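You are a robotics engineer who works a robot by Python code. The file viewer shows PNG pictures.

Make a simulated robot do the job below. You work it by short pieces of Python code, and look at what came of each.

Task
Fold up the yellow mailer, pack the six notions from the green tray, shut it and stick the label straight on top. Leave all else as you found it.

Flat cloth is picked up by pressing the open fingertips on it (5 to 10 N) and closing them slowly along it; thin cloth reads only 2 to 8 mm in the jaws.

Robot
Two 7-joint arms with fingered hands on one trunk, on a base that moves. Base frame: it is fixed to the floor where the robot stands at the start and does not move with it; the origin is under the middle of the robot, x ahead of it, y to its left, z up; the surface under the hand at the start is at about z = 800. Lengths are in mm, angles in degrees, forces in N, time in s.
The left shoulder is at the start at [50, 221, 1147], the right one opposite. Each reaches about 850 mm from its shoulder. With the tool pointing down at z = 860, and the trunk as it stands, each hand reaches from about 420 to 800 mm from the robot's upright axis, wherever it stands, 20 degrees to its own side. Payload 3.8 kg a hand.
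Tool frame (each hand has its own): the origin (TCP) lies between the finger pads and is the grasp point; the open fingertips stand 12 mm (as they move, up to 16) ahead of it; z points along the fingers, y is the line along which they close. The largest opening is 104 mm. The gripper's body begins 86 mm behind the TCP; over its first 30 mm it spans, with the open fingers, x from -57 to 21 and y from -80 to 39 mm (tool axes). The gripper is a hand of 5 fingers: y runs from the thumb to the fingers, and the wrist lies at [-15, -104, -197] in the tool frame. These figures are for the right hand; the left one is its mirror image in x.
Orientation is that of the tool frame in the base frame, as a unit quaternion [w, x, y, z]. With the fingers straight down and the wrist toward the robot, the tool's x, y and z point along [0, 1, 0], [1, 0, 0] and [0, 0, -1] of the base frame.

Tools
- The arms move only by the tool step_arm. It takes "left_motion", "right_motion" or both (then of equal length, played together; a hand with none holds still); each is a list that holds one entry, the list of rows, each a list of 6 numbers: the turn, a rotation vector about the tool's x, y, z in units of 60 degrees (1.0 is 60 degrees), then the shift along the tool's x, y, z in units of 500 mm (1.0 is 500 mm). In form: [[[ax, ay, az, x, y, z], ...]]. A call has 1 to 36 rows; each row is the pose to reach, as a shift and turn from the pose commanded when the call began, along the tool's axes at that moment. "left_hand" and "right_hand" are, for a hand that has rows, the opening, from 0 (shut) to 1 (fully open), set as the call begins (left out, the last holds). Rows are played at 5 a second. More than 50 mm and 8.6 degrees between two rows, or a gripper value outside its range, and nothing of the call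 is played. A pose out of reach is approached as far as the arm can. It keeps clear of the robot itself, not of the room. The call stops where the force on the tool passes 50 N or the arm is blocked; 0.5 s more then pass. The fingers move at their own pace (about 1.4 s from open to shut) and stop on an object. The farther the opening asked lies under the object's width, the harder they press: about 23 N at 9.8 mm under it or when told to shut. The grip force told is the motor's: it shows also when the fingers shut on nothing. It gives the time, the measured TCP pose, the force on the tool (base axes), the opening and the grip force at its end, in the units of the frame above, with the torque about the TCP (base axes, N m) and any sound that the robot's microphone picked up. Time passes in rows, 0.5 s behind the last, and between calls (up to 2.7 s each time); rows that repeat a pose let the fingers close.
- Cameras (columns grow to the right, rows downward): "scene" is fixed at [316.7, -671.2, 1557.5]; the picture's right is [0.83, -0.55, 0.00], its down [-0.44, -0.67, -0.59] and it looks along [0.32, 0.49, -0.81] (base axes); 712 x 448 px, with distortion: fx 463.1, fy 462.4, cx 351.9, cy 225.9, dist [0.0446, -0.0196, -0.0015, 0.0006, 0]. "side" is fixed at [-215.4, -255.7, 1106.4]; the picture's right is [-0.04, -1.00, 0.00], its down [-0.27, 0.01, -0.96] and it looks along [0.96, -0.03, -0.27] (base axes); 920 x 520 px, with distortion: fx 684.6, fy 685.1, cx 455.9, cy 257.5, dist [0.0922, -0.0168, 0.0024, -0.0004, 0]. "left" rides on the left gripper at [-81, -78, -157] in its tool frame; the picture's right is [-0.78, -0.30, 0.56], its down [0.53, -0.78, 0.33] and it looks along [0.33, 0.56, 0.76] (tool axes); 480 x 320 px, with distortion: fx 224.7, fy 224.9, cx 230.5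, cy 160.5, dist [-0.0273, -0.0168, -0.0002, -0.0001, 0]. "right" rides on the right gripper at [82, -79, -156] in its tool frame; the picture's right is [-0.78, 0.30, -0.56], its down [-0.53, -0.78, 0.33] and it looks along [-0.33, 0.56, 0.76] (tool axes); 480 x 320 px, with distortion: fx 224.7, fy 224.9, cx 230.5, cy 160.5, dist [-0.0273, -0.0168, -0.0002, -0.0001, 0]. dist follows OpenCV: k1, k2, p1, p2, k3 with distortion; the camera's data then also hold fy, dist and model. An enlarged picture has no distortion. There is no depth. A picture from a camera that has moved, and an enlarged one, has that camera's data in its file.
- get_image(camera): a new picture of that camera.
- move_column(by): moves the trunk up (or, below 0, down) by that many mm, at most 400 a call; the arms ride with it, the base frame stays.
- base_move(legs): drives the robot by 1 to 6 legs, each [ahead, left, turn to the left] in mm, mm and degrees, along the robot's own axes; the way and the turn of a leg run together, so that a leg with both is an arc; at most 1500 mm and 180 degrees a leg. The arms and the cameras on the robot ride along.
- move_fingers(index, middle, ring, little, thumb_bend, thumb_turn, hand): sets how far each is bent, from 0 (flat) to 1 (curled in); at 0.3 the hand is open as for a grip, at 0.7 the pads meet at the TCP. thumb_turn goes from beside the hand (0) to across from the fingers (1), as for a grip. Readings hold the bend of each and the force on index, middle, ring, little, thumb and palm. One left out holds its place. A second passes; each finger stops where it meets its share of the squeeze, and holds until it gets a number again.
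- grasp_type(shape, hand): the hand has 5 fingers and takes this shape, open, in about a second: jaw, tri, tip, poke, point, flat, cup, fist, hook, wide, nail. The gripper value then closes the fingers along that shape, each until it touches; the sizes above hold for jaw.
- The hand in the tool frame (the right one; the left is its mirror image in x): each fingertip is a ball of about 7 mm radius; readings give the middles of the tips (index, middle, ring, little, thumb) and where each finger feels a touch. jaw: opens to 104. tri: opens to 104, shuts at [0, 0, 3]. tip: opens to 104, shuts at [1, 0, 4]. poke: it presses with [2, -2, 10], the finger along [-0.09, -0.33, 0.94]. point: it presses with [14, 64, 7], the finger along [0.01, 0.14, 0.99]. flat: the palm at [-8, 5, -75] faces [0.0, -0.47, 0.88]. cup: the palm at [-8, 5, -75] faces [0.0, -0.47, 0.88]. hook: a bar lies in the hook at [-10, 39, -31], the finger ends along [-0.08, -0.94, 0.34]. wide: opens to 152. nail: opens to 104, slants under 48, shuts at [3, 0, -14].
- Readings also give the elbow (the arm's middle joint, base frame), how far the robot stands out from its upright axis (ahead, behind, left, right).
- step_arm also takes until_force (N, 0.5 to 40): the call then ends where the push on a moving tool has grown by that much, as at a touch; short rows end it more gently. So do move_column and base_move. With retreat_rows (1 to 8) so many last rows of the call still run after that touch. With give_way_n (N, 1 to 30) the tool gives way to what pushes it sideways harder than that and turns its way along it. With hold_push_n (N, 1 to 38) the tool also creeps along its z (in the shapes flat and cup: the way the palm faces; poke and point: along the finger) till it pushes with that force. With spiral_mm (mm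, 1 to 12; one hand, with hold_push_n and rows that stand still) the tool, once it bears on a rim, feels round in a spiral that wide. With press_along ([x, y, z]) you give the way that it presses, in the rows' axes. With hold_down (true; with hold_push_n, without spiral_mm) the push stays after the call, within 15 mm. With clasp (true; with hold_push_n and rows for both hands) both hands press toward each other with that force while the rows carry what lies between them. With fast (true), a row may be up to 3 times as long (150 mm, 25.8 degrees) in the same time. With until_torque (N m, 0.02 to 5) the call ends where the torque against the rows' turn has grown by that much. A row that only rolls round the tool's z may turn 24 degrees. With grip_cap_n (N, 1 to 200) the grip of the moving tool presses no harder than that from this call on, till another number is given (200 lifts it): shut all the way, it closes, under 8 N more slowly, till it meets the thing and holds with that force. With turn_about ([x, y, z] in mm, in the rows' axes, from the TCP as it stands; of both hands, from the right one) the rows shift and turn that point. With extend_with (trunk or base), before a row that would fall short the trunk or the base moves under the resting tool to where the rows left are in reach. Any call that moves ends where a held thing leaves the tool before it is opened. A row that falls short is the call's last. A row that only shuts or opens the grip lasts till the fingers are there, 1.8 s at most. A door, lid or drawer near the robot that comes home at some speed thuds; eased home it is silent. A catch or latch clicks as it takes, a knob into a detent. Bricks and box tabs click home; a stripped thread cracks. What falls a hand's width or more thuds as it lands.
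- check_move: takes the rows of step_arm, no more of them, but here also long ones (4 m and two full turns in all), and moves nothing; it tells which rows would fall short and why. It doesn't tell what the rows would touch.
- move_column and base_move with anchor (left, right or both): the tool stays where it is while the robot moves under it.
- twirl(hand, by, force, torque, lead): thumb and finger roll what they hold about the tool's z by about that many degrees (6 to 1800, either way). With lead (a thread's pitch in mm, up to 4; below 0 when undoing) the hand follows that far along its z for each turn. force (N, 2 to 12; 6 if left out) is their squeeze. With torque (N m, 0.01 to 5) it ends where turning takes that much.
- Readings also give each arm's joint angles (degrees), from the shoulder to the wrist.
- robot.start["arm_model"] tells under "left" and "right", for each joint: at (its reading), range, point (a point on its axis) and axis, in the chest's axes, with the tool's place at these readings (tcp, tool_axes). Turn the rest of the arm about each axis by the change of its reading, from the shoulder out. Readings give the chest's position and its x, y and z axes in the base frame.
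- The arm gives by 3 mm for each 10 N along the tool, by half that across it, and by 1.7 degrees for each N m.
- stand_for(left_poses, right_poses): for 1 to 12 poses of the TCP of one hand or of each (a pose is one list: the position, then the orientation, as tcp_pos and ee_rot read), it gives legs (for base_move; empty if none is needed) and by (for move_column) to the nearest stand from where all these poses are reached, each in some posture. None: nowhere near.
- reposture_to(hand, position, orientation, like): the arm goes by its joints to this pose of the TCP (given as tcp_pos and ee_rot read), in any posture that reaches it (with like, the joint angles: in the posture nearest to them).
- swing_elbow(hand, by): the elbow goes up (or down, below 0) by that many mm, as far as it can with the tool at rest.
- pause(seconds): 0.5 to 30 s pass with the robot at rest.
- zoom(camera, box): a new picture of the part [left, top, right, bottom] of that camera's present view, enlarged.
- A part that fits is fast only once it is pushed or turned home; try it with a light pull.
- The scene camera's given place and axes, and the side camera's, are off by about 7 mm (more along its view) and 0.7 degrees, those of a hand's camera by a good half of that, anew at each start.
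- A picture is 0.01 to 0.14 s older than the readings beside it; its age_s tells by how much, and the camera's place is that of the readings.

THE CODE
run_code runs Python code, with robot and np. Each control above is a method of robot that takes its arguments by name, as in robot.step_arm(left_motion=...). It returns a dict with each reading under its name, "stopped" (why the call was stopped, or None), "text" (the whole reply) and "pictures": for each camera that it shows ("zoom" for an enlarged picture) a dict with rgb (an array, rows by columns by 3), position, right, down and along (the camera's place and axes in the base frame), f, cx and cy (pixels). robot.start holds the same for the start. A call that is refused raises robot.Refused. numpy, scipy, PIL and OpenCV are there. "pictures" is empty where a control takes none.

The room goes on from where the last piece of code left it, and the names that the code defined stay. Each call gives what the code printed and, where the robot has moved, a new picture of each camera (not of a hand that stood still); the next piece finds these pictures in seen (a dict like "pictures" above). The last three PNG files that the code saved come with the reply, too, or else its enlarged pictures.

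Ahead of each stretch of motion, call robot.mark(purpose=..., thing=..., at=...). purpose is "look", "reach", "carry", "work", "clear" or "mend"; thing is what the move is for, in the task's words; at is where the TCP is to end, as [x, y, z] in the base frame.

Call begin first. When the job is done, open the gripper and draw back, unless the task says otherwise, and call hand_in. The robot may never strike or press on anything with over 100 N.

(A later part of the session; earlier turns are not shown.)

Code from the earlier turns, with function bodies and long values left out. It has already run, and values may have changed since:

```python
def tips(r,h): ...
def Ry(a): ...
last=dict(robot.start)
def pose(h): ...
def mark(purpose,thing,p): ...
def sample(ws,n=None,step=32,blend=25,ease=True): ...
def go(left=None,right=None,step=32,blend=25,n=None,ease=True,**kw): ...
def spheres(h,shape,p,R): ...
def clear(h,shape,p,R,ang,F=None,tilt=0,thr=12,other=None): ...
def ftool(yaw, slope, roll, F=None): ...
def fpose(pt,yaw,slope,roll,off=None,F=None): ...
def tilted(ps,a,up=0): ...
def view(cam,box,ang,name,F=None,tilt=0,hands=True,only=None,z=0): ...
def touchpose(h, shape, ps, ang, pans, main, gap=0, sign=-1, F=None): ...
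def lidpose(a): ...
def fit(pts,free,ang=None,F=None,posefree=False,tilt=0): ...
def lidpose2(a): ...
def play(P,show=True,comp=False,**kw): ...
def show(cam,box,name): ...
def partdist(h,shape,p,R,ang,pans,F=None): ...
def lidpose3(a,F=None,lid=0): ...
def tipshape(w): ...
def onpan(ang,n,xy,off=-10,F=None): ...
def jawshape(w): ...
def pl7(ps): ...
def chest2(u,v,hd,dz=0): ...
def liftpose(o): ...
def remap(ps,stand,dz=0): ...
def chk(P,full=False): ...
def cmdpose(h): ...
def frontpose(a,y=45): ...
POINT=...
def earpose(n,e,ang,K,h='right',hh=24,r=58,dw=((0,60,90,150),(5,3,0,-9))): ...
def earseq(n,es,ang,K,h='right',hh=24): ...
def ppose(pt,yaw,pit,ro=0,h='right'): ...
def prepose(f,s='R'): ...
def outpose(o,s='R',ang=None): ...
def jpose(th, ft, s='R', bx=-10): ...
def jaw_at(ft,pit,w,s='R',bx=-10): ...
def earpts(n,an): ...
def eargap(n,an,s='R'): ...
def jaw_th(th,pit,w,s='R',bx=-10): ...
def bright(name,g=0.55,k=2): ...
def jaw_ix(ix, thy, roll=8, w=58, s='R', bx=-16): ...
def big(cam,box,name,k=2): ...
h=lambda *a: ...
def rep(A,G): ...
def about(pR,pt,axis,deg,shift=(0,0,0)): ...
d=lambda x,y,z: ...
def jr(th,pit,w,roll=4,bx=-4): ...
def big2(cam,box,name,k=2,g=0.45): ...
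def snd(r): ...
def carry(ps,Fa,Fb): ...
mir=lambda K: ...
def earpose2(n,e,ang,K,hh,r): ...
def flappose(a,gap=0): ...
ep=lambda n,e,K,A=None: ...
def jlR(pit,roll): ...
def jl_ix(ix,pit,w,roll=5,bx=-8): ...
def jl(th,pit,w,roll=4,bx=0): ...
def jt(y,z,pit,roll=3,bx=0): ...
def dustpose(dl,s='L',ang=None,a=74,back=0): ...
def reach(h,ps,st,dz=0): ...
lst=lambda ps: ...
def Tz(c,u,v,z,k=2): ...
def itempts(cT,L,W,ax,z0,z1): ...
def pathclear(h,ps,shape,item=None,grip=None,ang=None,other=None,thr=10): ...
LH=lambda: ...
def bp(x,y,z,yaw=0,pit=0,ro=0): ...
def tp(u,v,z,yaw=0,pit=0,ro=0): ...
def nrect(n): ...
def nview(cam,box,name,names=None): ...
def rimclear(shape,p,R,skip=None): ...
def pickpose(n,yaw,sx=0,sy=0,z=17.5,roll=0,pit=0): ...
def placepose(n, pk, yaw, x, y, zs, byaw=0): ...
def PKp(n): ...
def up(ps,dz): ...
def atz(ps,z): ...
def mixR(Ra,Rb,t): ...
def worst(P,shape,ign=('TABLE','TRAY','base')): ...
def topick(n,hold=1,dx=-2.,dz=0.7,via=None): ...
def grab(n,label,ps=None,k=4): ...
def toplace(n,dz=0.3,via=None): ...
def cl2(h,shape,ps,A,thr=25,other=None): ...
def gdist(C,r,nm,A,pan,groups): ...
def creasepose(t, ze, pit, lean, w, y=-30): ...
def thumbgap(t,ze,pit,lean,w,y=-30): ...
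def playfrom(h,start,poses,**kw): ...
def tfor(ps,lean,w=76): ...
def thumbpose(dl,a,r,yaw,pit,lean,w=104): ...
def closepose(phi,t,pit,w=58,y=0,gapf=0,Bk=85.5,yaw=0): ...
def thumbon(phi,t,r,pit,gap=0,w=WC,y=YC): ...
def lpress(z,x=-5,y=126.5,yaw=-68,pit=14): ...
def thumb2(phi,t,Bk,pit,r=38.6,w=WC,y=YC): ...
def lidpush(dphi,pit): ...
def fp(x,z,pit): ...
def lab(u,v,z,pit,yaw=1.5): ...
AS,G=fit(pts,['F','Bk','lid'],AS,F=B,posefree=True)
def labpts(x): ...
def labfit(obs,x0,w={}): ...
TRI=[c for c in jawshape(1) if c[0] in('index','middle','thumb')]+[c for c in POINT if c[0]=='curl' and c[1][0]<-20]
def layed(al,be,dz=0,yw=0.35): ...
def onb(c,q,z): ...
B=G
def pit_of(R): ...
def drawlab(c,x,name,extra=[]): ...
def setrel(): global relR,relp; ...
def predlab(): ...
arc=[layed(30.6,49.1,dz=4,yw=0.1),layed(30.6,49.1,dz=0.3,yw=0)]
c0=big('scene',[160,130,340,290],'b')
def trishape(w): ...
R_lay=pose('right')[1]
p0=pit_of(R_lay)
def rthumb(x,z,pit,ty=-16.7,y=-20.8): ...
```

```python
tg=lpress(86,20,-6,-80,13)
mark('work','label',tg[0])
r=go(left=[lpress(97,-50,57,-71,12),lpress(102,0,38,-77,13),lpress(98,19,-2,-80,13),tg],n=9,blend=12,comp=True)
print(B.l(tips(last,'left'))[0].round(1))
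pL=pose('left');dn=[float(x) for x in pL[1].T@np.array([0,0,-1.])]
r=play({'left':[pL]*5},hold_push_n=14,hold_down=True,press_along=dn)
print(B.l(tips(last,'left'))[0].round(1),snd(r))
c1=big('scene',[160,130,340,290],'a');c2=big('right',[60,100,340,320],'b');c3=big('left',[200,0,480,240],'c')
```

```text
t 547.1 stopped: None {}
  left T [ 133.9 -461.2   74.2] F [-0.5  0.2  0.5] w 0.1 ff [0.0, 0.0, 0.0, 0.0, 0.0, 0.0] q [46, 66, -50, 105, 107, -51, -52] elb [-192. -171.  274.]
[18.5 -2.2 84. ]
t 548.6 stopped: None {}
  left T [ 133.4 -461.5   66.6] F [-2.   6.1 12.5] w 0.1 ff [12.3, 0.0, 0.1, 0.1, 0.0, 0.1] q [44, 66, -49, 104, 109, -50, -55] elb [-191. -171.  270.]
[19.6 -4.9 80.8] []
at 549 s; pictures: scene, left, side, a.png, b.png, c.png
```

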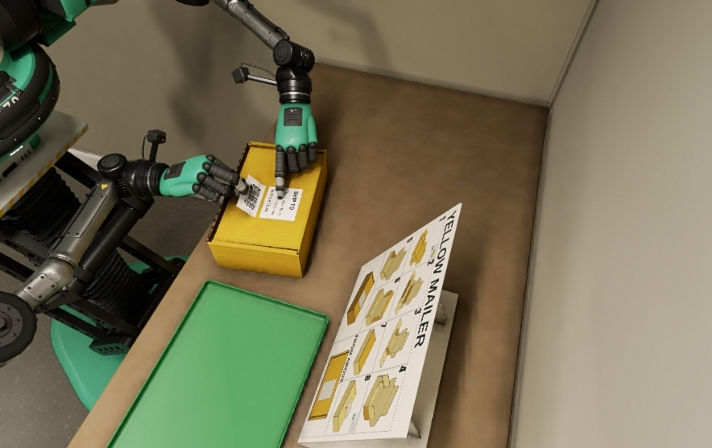

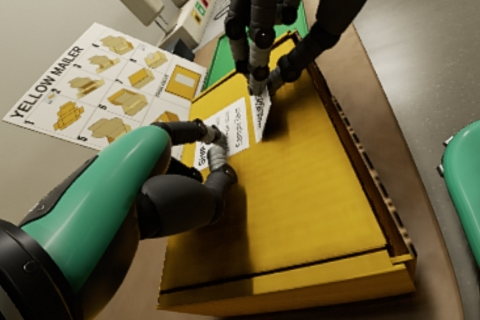

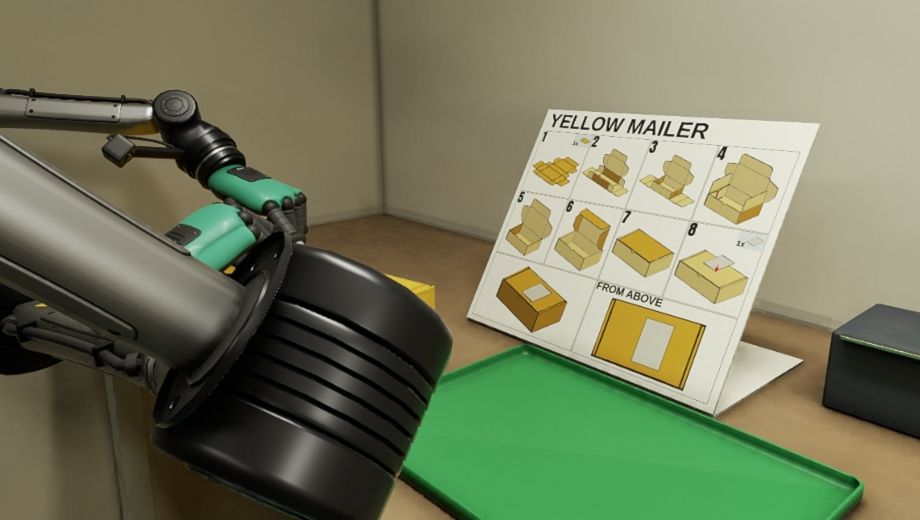

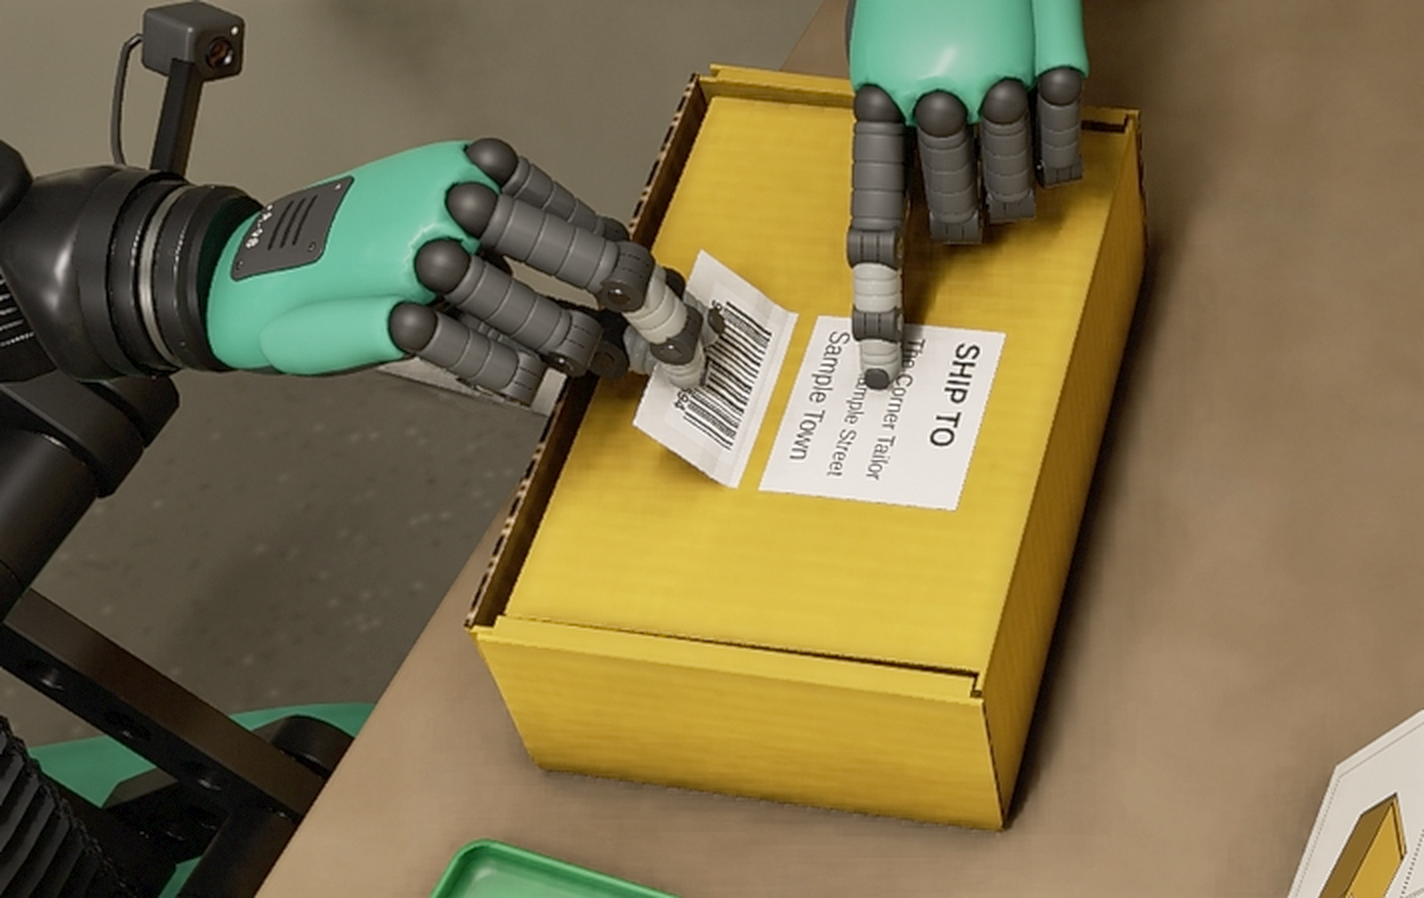

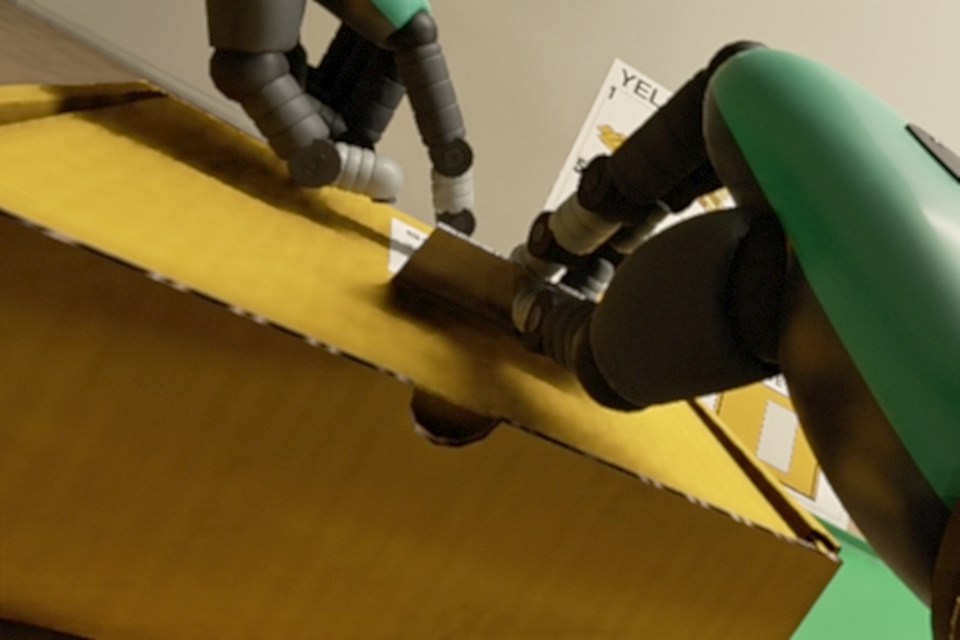

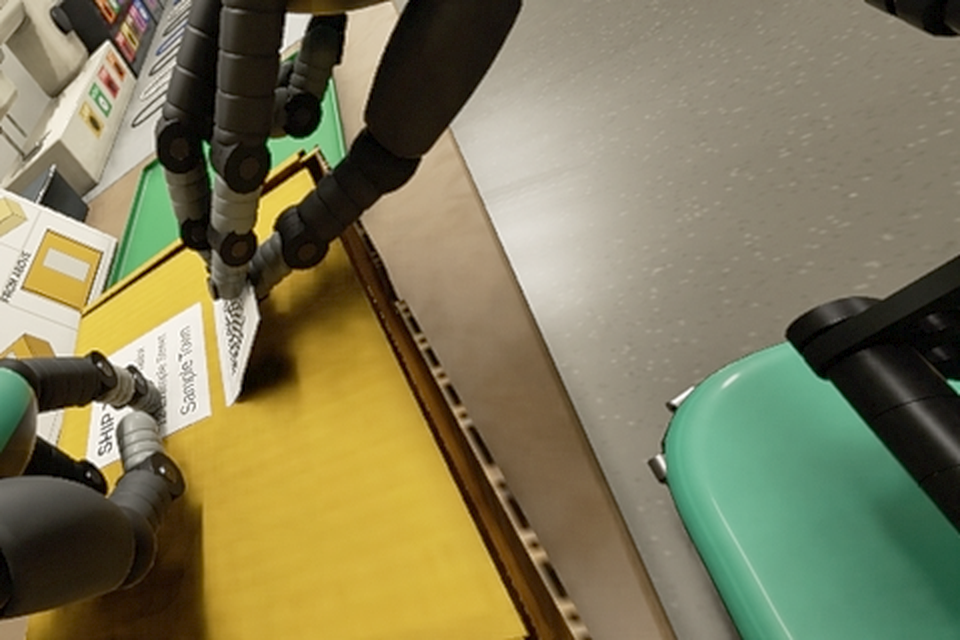

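```python
W=21;TY=-18.7
path=[(-44.5,91,53,-13),(-45.5,89.8,49,-17.5),(-46.5,89,44,TY),(-47.5,88.4,38,TY),(-48.7,87.9,31.5,TY),(-50,87.4,25,TY),(-51.3,87,18.5,TY),(-52.6,86.7,12.5,TY),(-54,86.5,8,TY),(-56.5,86.4,6,TY),(-59.5,86.4,6,TY),(-63,86.6,6,TY)]
PRr=[rthumb(x,z,pt,ty) for x,z,pt,ty in path]
print([clear('right',trishape(W),*ps,AS,F=B,other=('left',POINT,*pose('left'))) for ps in PRr[2::3]])
mark('clear','label',PRr[-1][0])
r=play({'right':PRr},right_hand=W/104,until_force=5)
print(B.l(tips(last,'right')).round(1),last['right_touch'],pit_of(pose('right')[1]),last['left_ft_force'])
c1=big('scene',[160,130,340,290],'a');c2=big('right',[130,150,300,300],'b');c3=big('left',[200,20,340,160],'c')
```

```text
[{'lid': (8.2, 'thumb')}, {'lid': (6.5, 'thumb'), 'HAND': (26.9, 'index', 'index')}, {'lid': (5.5, 'thumb'), 'HAND': (21.8, 'index', 'index')}, {'lid': (5.8, 'thumb'), 'HAND': (28.2, 'index', 'index')}]
t 552.3 stopped: None {}
  right T [  82.  -553.4   96.1] F [ 0.3  0.3 -0.6] w 22.8 ff [0.0, 0.1, 0.0, 0.1, 0.0, 0.1] q [56, 13, -73, 114, 13, -97, 73] elb [ -65. -906.  191.]
[[-25.2 -14.7  91.2]
 [-25.9 -32.2  90.4]
 [-57.2 -50.9 146.6]
 [-60.2 -61.9 151.8]
 [-62.8 -21.5  88.5]] [[7.7, -4.3, 2.8], [-9.9, -3.2, 2.1], None, None, [1.1, -3.5, 4.3]] 5.7523174738638705 [0.2, 3.6, 14.8]
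at 552 s; pictures: scene, right, side, a.png, b.png, c.png
```

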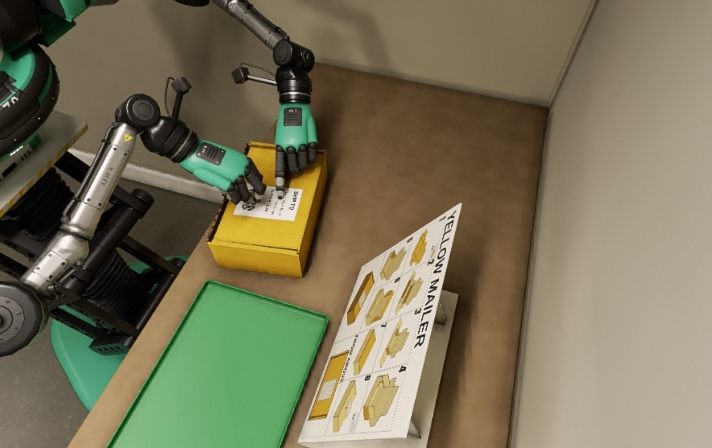

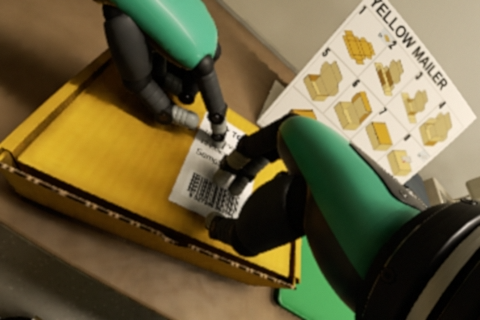

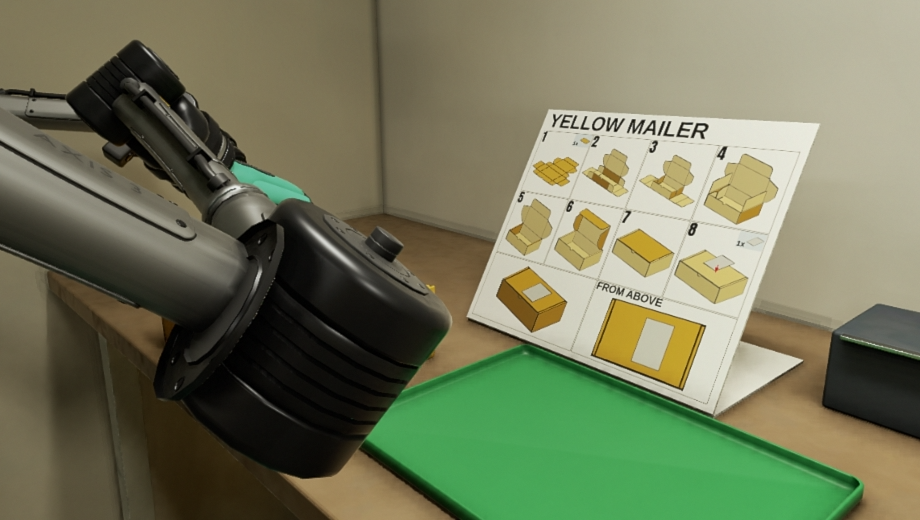

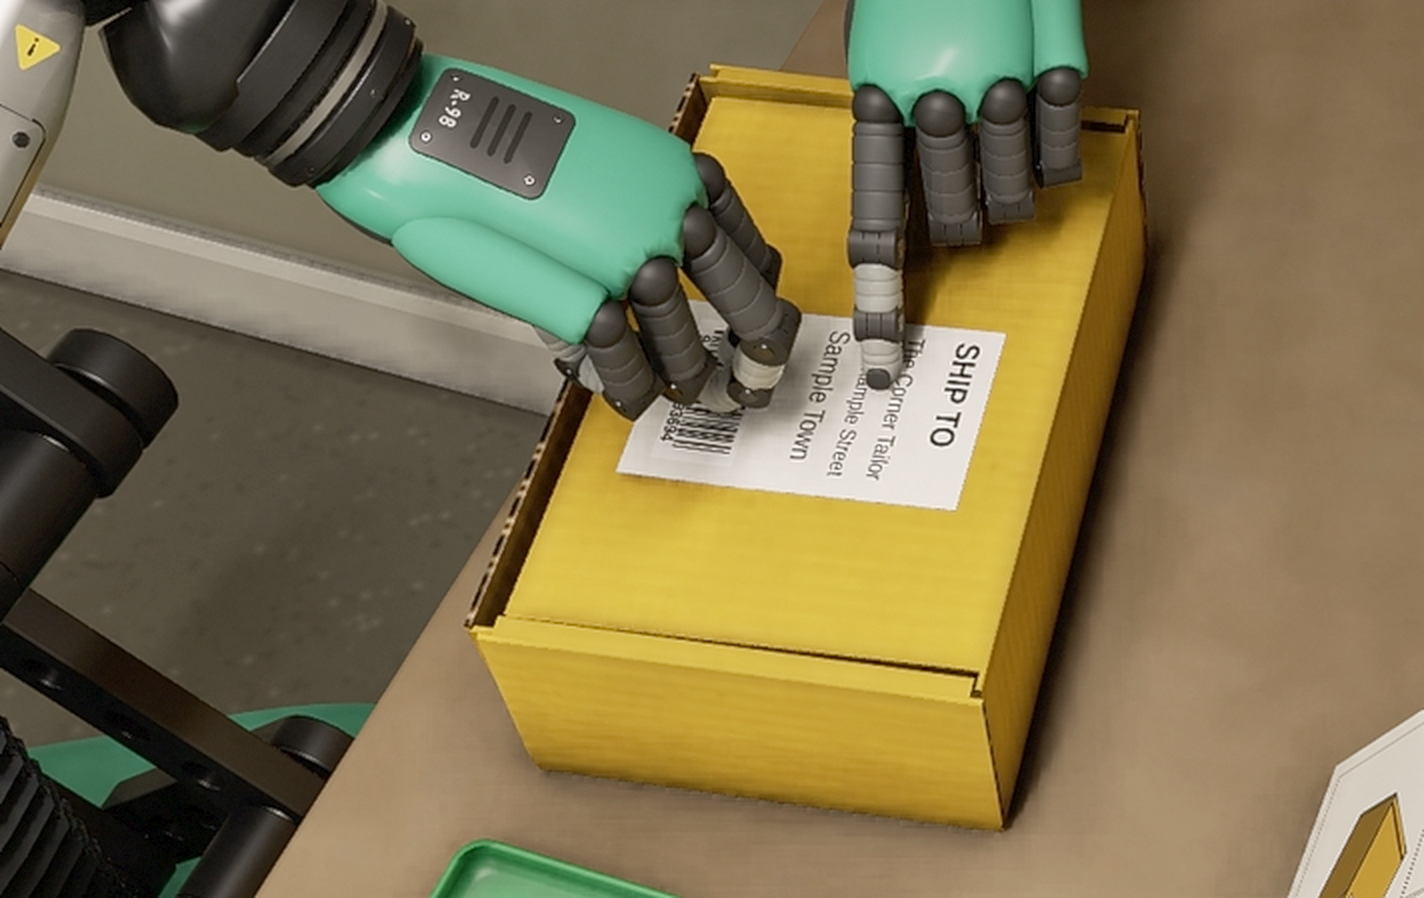

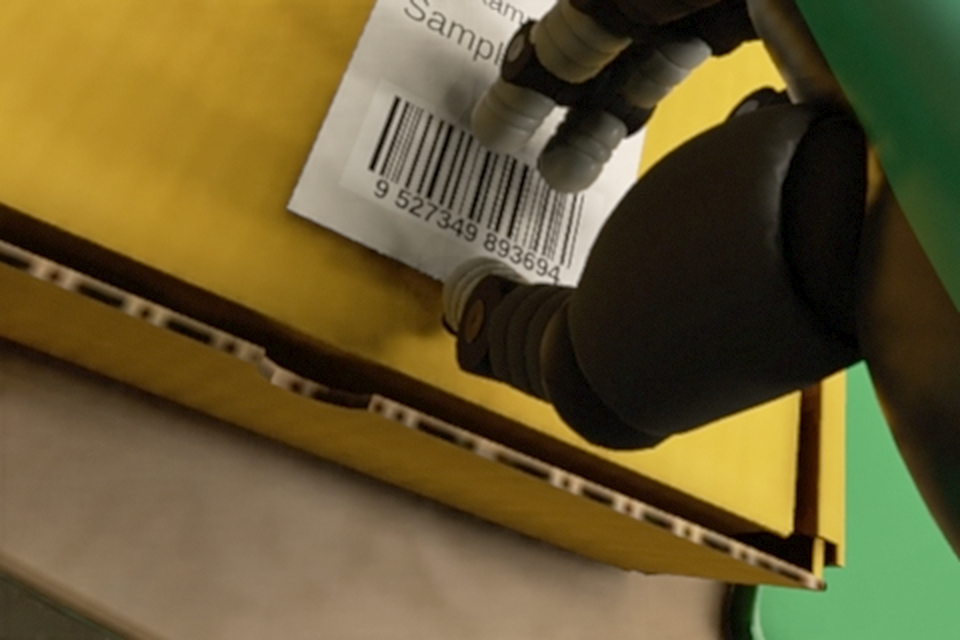

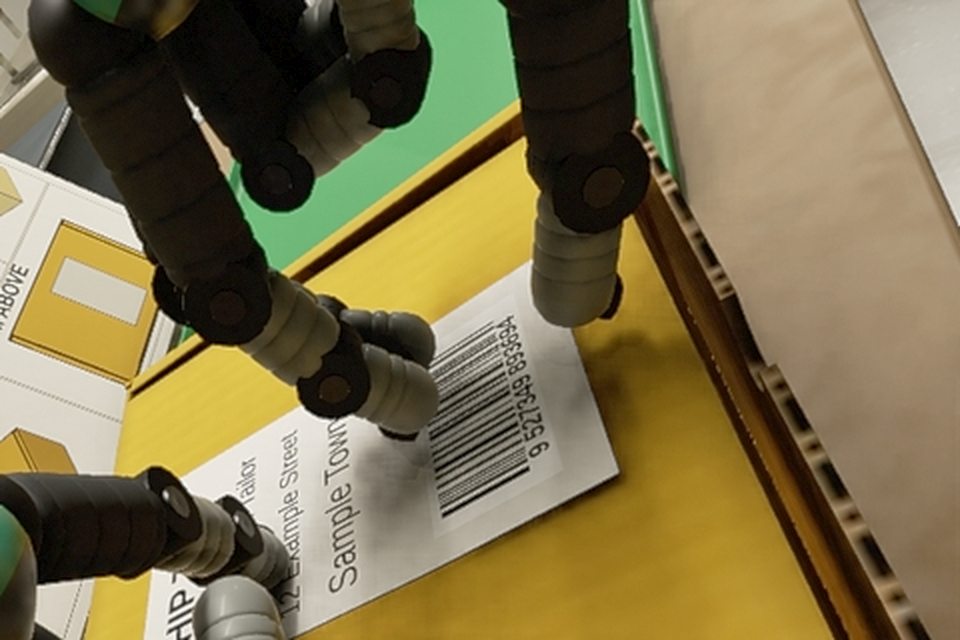

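```python
W=12;TY=-14.3
st=rthumb(-49,84.5,2,TY,y=-2)
way=[rthumb(-49,84.5,2,TY,y=-41),rthumb(20,86.8,2,TY,y=-41)]
S=sample([st]+way,n=16,blend=10)
print([clear('right',trishape(W),*ps,AS,F=B,other=('left',POINT,*pose('left'))).get('HAND') for ps in [st]+S[1::2]])
chk({'right':[st]+S[1::2]})
mark('work','label',S[-1][0])
r=go(right=[rthumb(-55,89,4,-16,y=-10),st],n=4,blend=5,right_hand=W/104)
print(B.l(tips(last,'right')).round(1)[[0,1,4]])
```

```text
[(9.2, 'index', 'index'), (12.2, 'index', 'index'), (20.5, 'index', 'index'), (29.6, 'index', 'index'), (23.7, 'index', 'index'), (18.7, 'index', 'index'), (18.5, 'index', 'index'), (22.1, 'thumb', 'index'), (22.0, 'thumb', 'index')]
every row is in reach
t 553.5 stopped: None {}
  right T [  87.3 -532.1   91.5] F [ 0.6 -0.9  3.1] w 12.9 ff [0.0, 0.1, 0.1, 0.1, 2.3, 0.0] q [58, 8, -73, 107, 17, -96, 72] elb [ -58. -886.  192.]
[[-21.9   5.4  85.3]
 [-21.2 -11.7  84.1]
 [-49.   -3.3  85.3]]
at 553 s; pictures: scene, right, left, side
```

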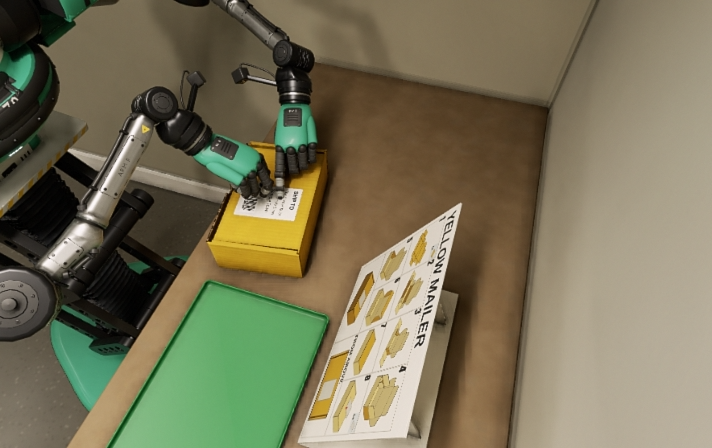

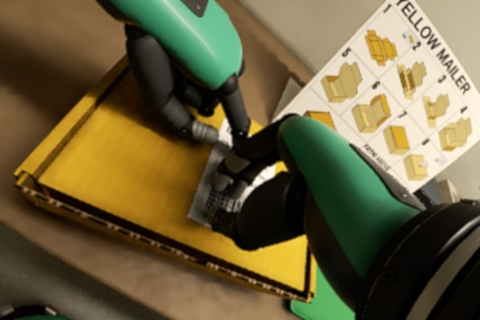

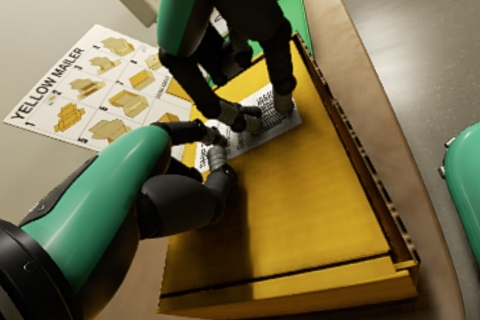

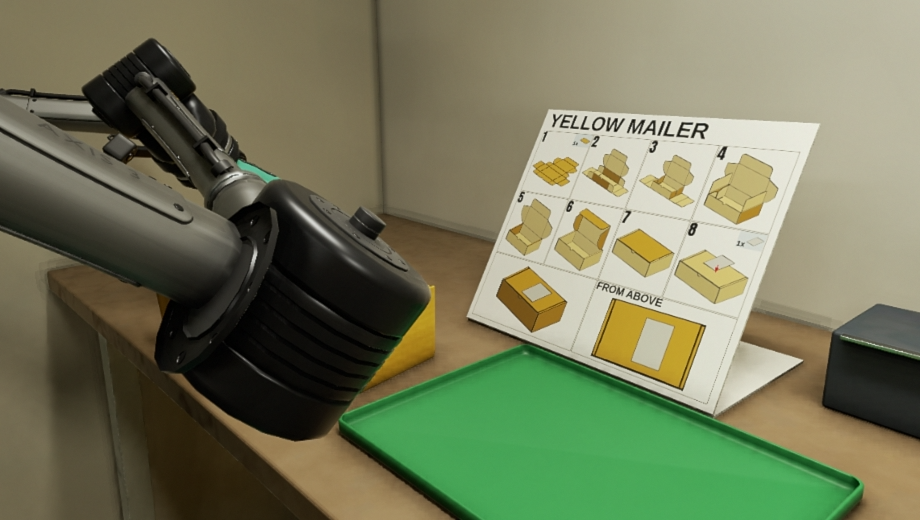

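```python
pR=pose('right');dn=[float(x) for x in pR[1].T@np.array([0,0,-1.])]
e1=rthumb(-49,85,0,TY,y=-41)
S=[pR]*2+sample([pR,e1],n=7)
mark('work','label',e1[0])
r=play({'right':S},hold_push_n=9,press_along=dn)
print(B.l(tips(last,'right')).round(1)[[0,1,4]],last['left_ft_force'],snd(r))
c1=big('scene',[160,130,340,290],'a');c3=big('left',[180,0,400,200],'c')
```

```text
t 555.8 stopped: None {}
  right T [  93.1 -568.6   90. ] F [-0.6  3.2 11.1] w 10.4 ff [6.7, 2.3, 0.0, 0.0, 0.3, 0.1] q [57, 14, -70, 111, 20, -95, 69] elb [ -65. -918.  190.]
[[-24.5 -31.8  84.5]
 [-25.3 -48.5  84.3]
 [-47.  -38.   85.2]] [1.1, 2.2, 14.3] []
at 556 s; pictures: scene, right, left, side, a.png, c.png
```

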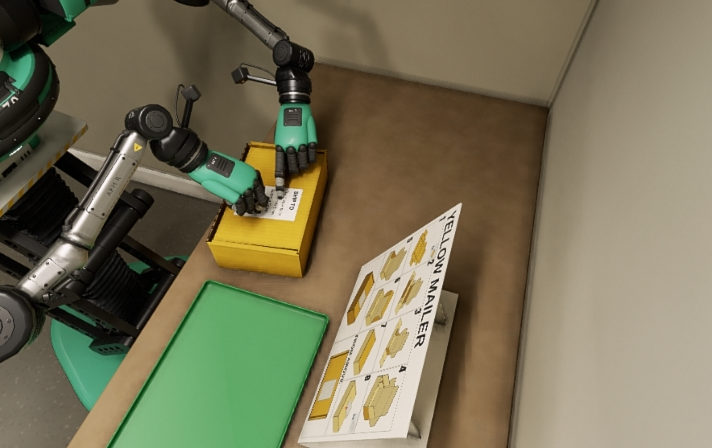

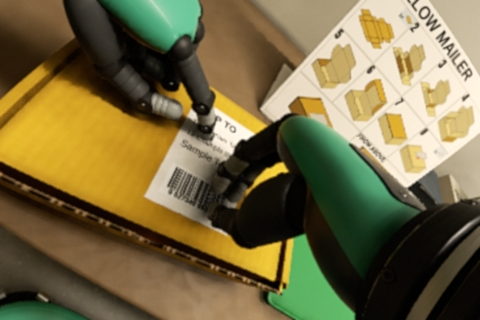

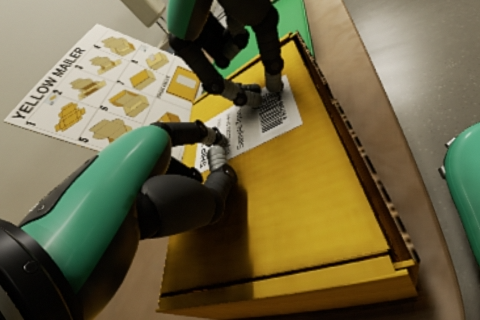

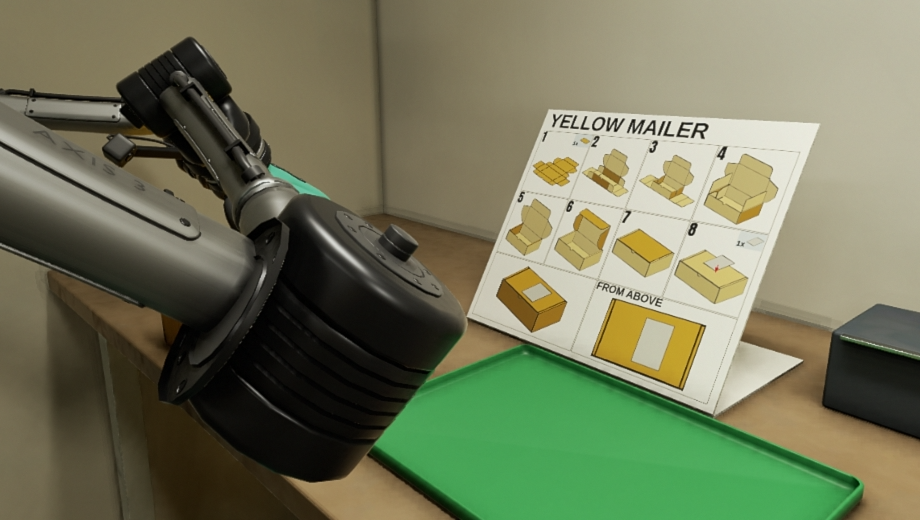

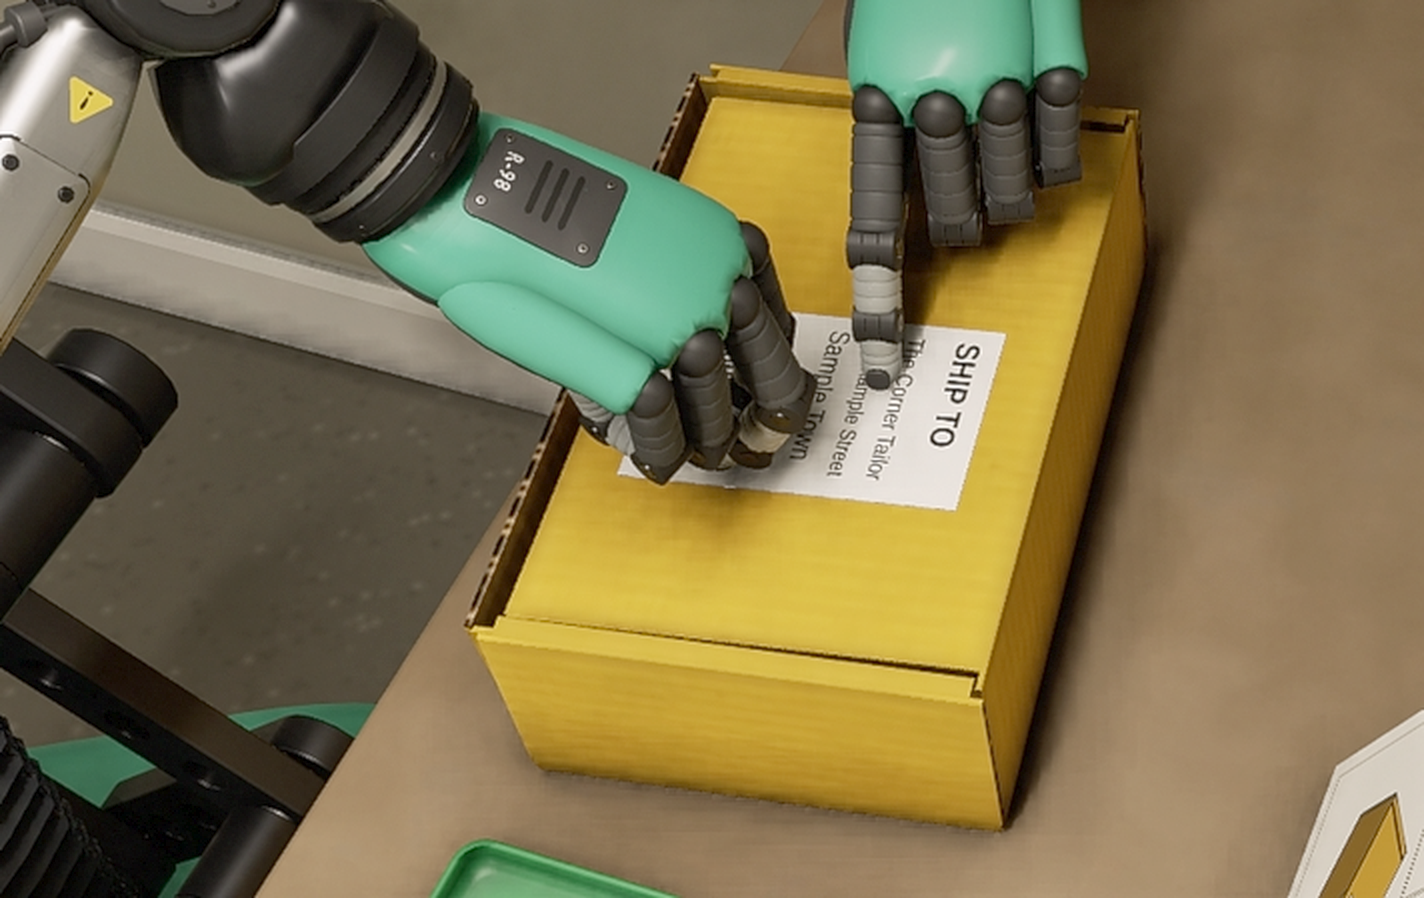

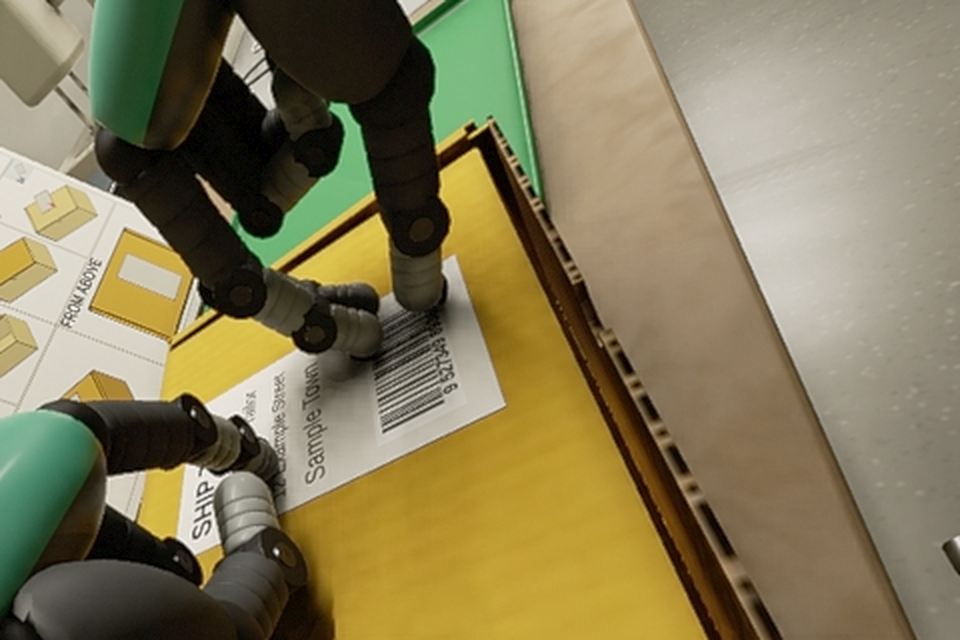

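```python
pR=pose('right');dn=[float(x) for x in pR[1].T@np.array([0,0,-1.])]
e2=(pR[0]+d(70,-1,2.3),pR[1])
mark('work','label',e2[0])
r=play({'right':sample([pR,e2],n=9)},hold_push_n=9,press_along=dn,hold_down=True)
print(B.l(tips(last,'right')).round(1)[[0,1,4]],B.l(tips(last,'left'))[0].round(1),last['left_ft_force'],snd(r))
c1=big('scene',[160,130,340,290],'a');c3=big('left',[160,0,400,200],'c')
```

```text
t 557.9 stopped: None {}
  right T [ 162.4 -560.5   91.5] F [-4.3 -0.9  9.4] w 11.6 ff [2.1, 1.0, 0.0, 0.0, 6.9, 0.0] q [61, 10, -66, 96, 23, -89, 62] elb [ -50. -892.  206.]
[[ 45.2 -35.3  85.8]
 [ 44.3 -52.   85.7]
 [ 17.7 -41.9  85.6]] [19.6 -5.3 81.4] [2.0, 0.0, 12.7] []
at 558 s; pictures: scene, right, left, side, a.png, c.png
```

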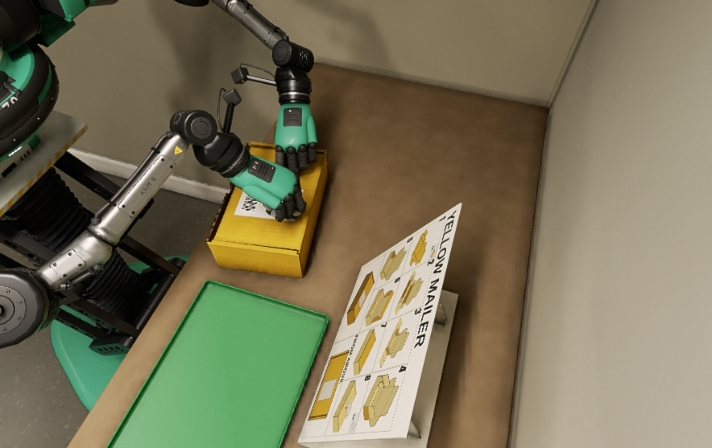

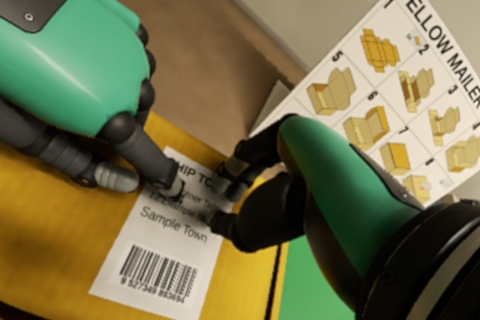

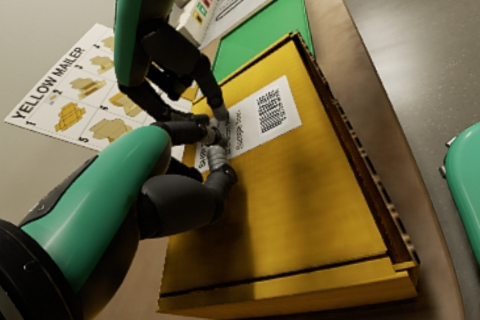

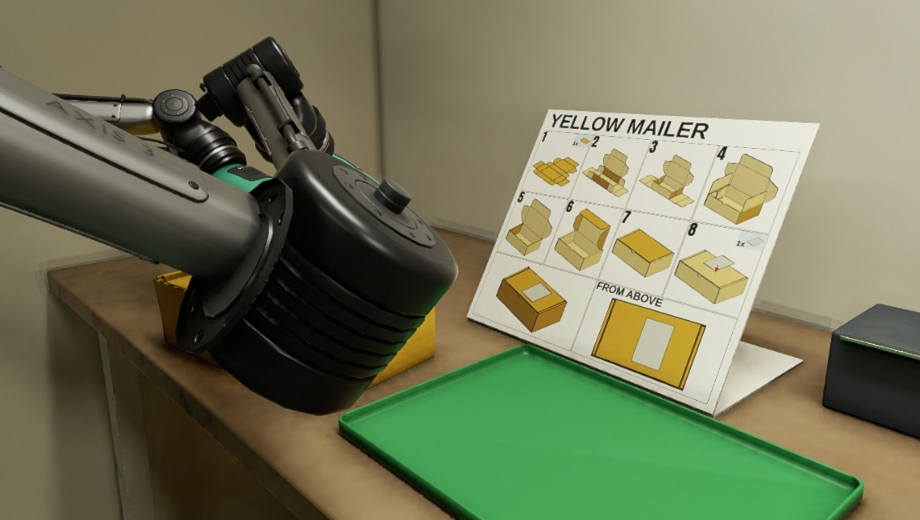

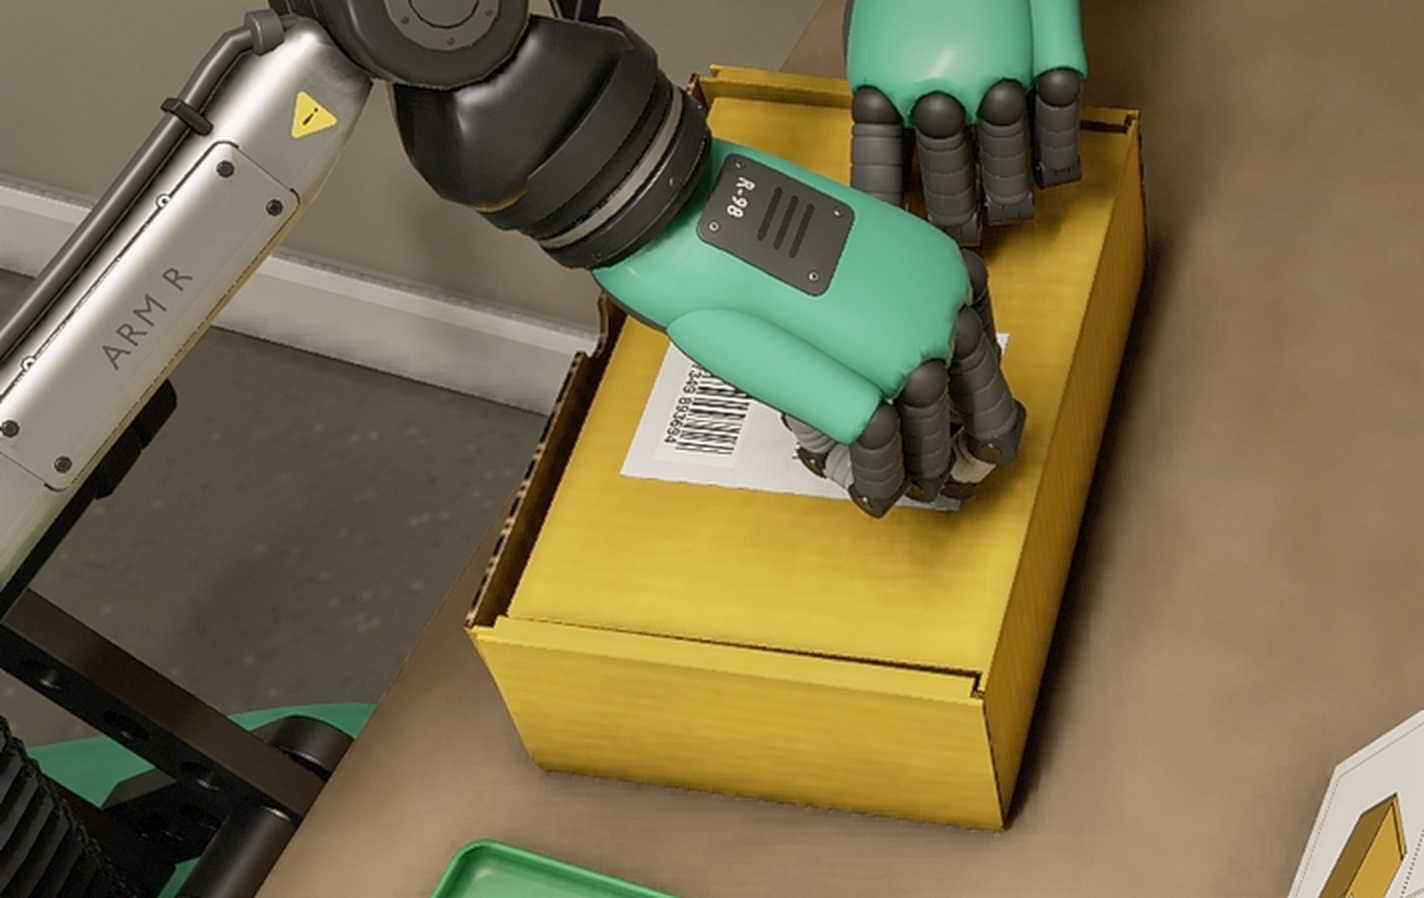

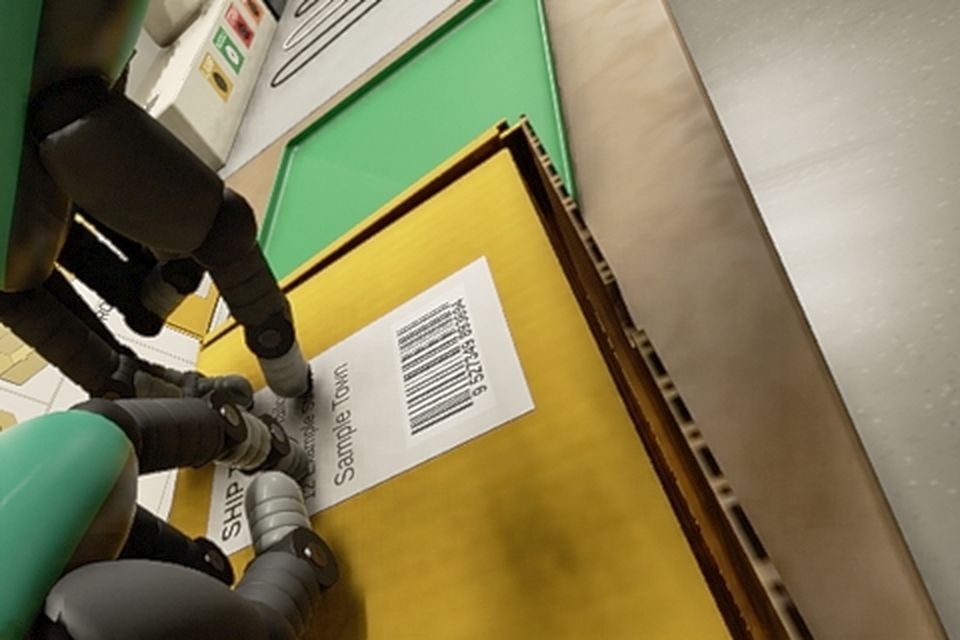

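```python
pL=pose('left');dn=[float(x) for x in pL[1].T@np.array([0,0,-1.])]
e3=(pL[0]+d(28,12,1),pL[1])
mark('work','label',e3[0])
r=play({'left':sample([pL,(pL[0]+d(8,11,.3),pL[1]),e3],n=6,blend=8)},hold_push_n=9,press_along=dn)
print(B.l(tips(last,'right')).round(1)[[0,1,4]],B.l(tips(last,'left'))[0].round(1),last['right_ft_force'],snd(r))
c1=big('scene',[160,130,340,290],'a');c3=big('left',[160,0,440,260],'c');c2=big('right',[60,100,340,320],'b')
```

```text
t 559.6 stopped: None {}
  left T [ 155.3 -450.6   68.8] F [-5.  -5.1 10.8] w 0.0 ff [11.0, 0.0, 0.0, 0.1, 0.1, 0.0] q [46, 62, -48, 96, 110, -55, -59] elb [-177. -183.  264.]
[[ 49.4 -35.5  84.3]
 [ 47.3 -53.5  84.5]
 [ 20.2 -43.2  84.6]] [38.4  5.1 80.5] [0.8, -0.2, 8.5] []
at 560 s; pictures: scene, left, side, a.png, c.png, b.png
```

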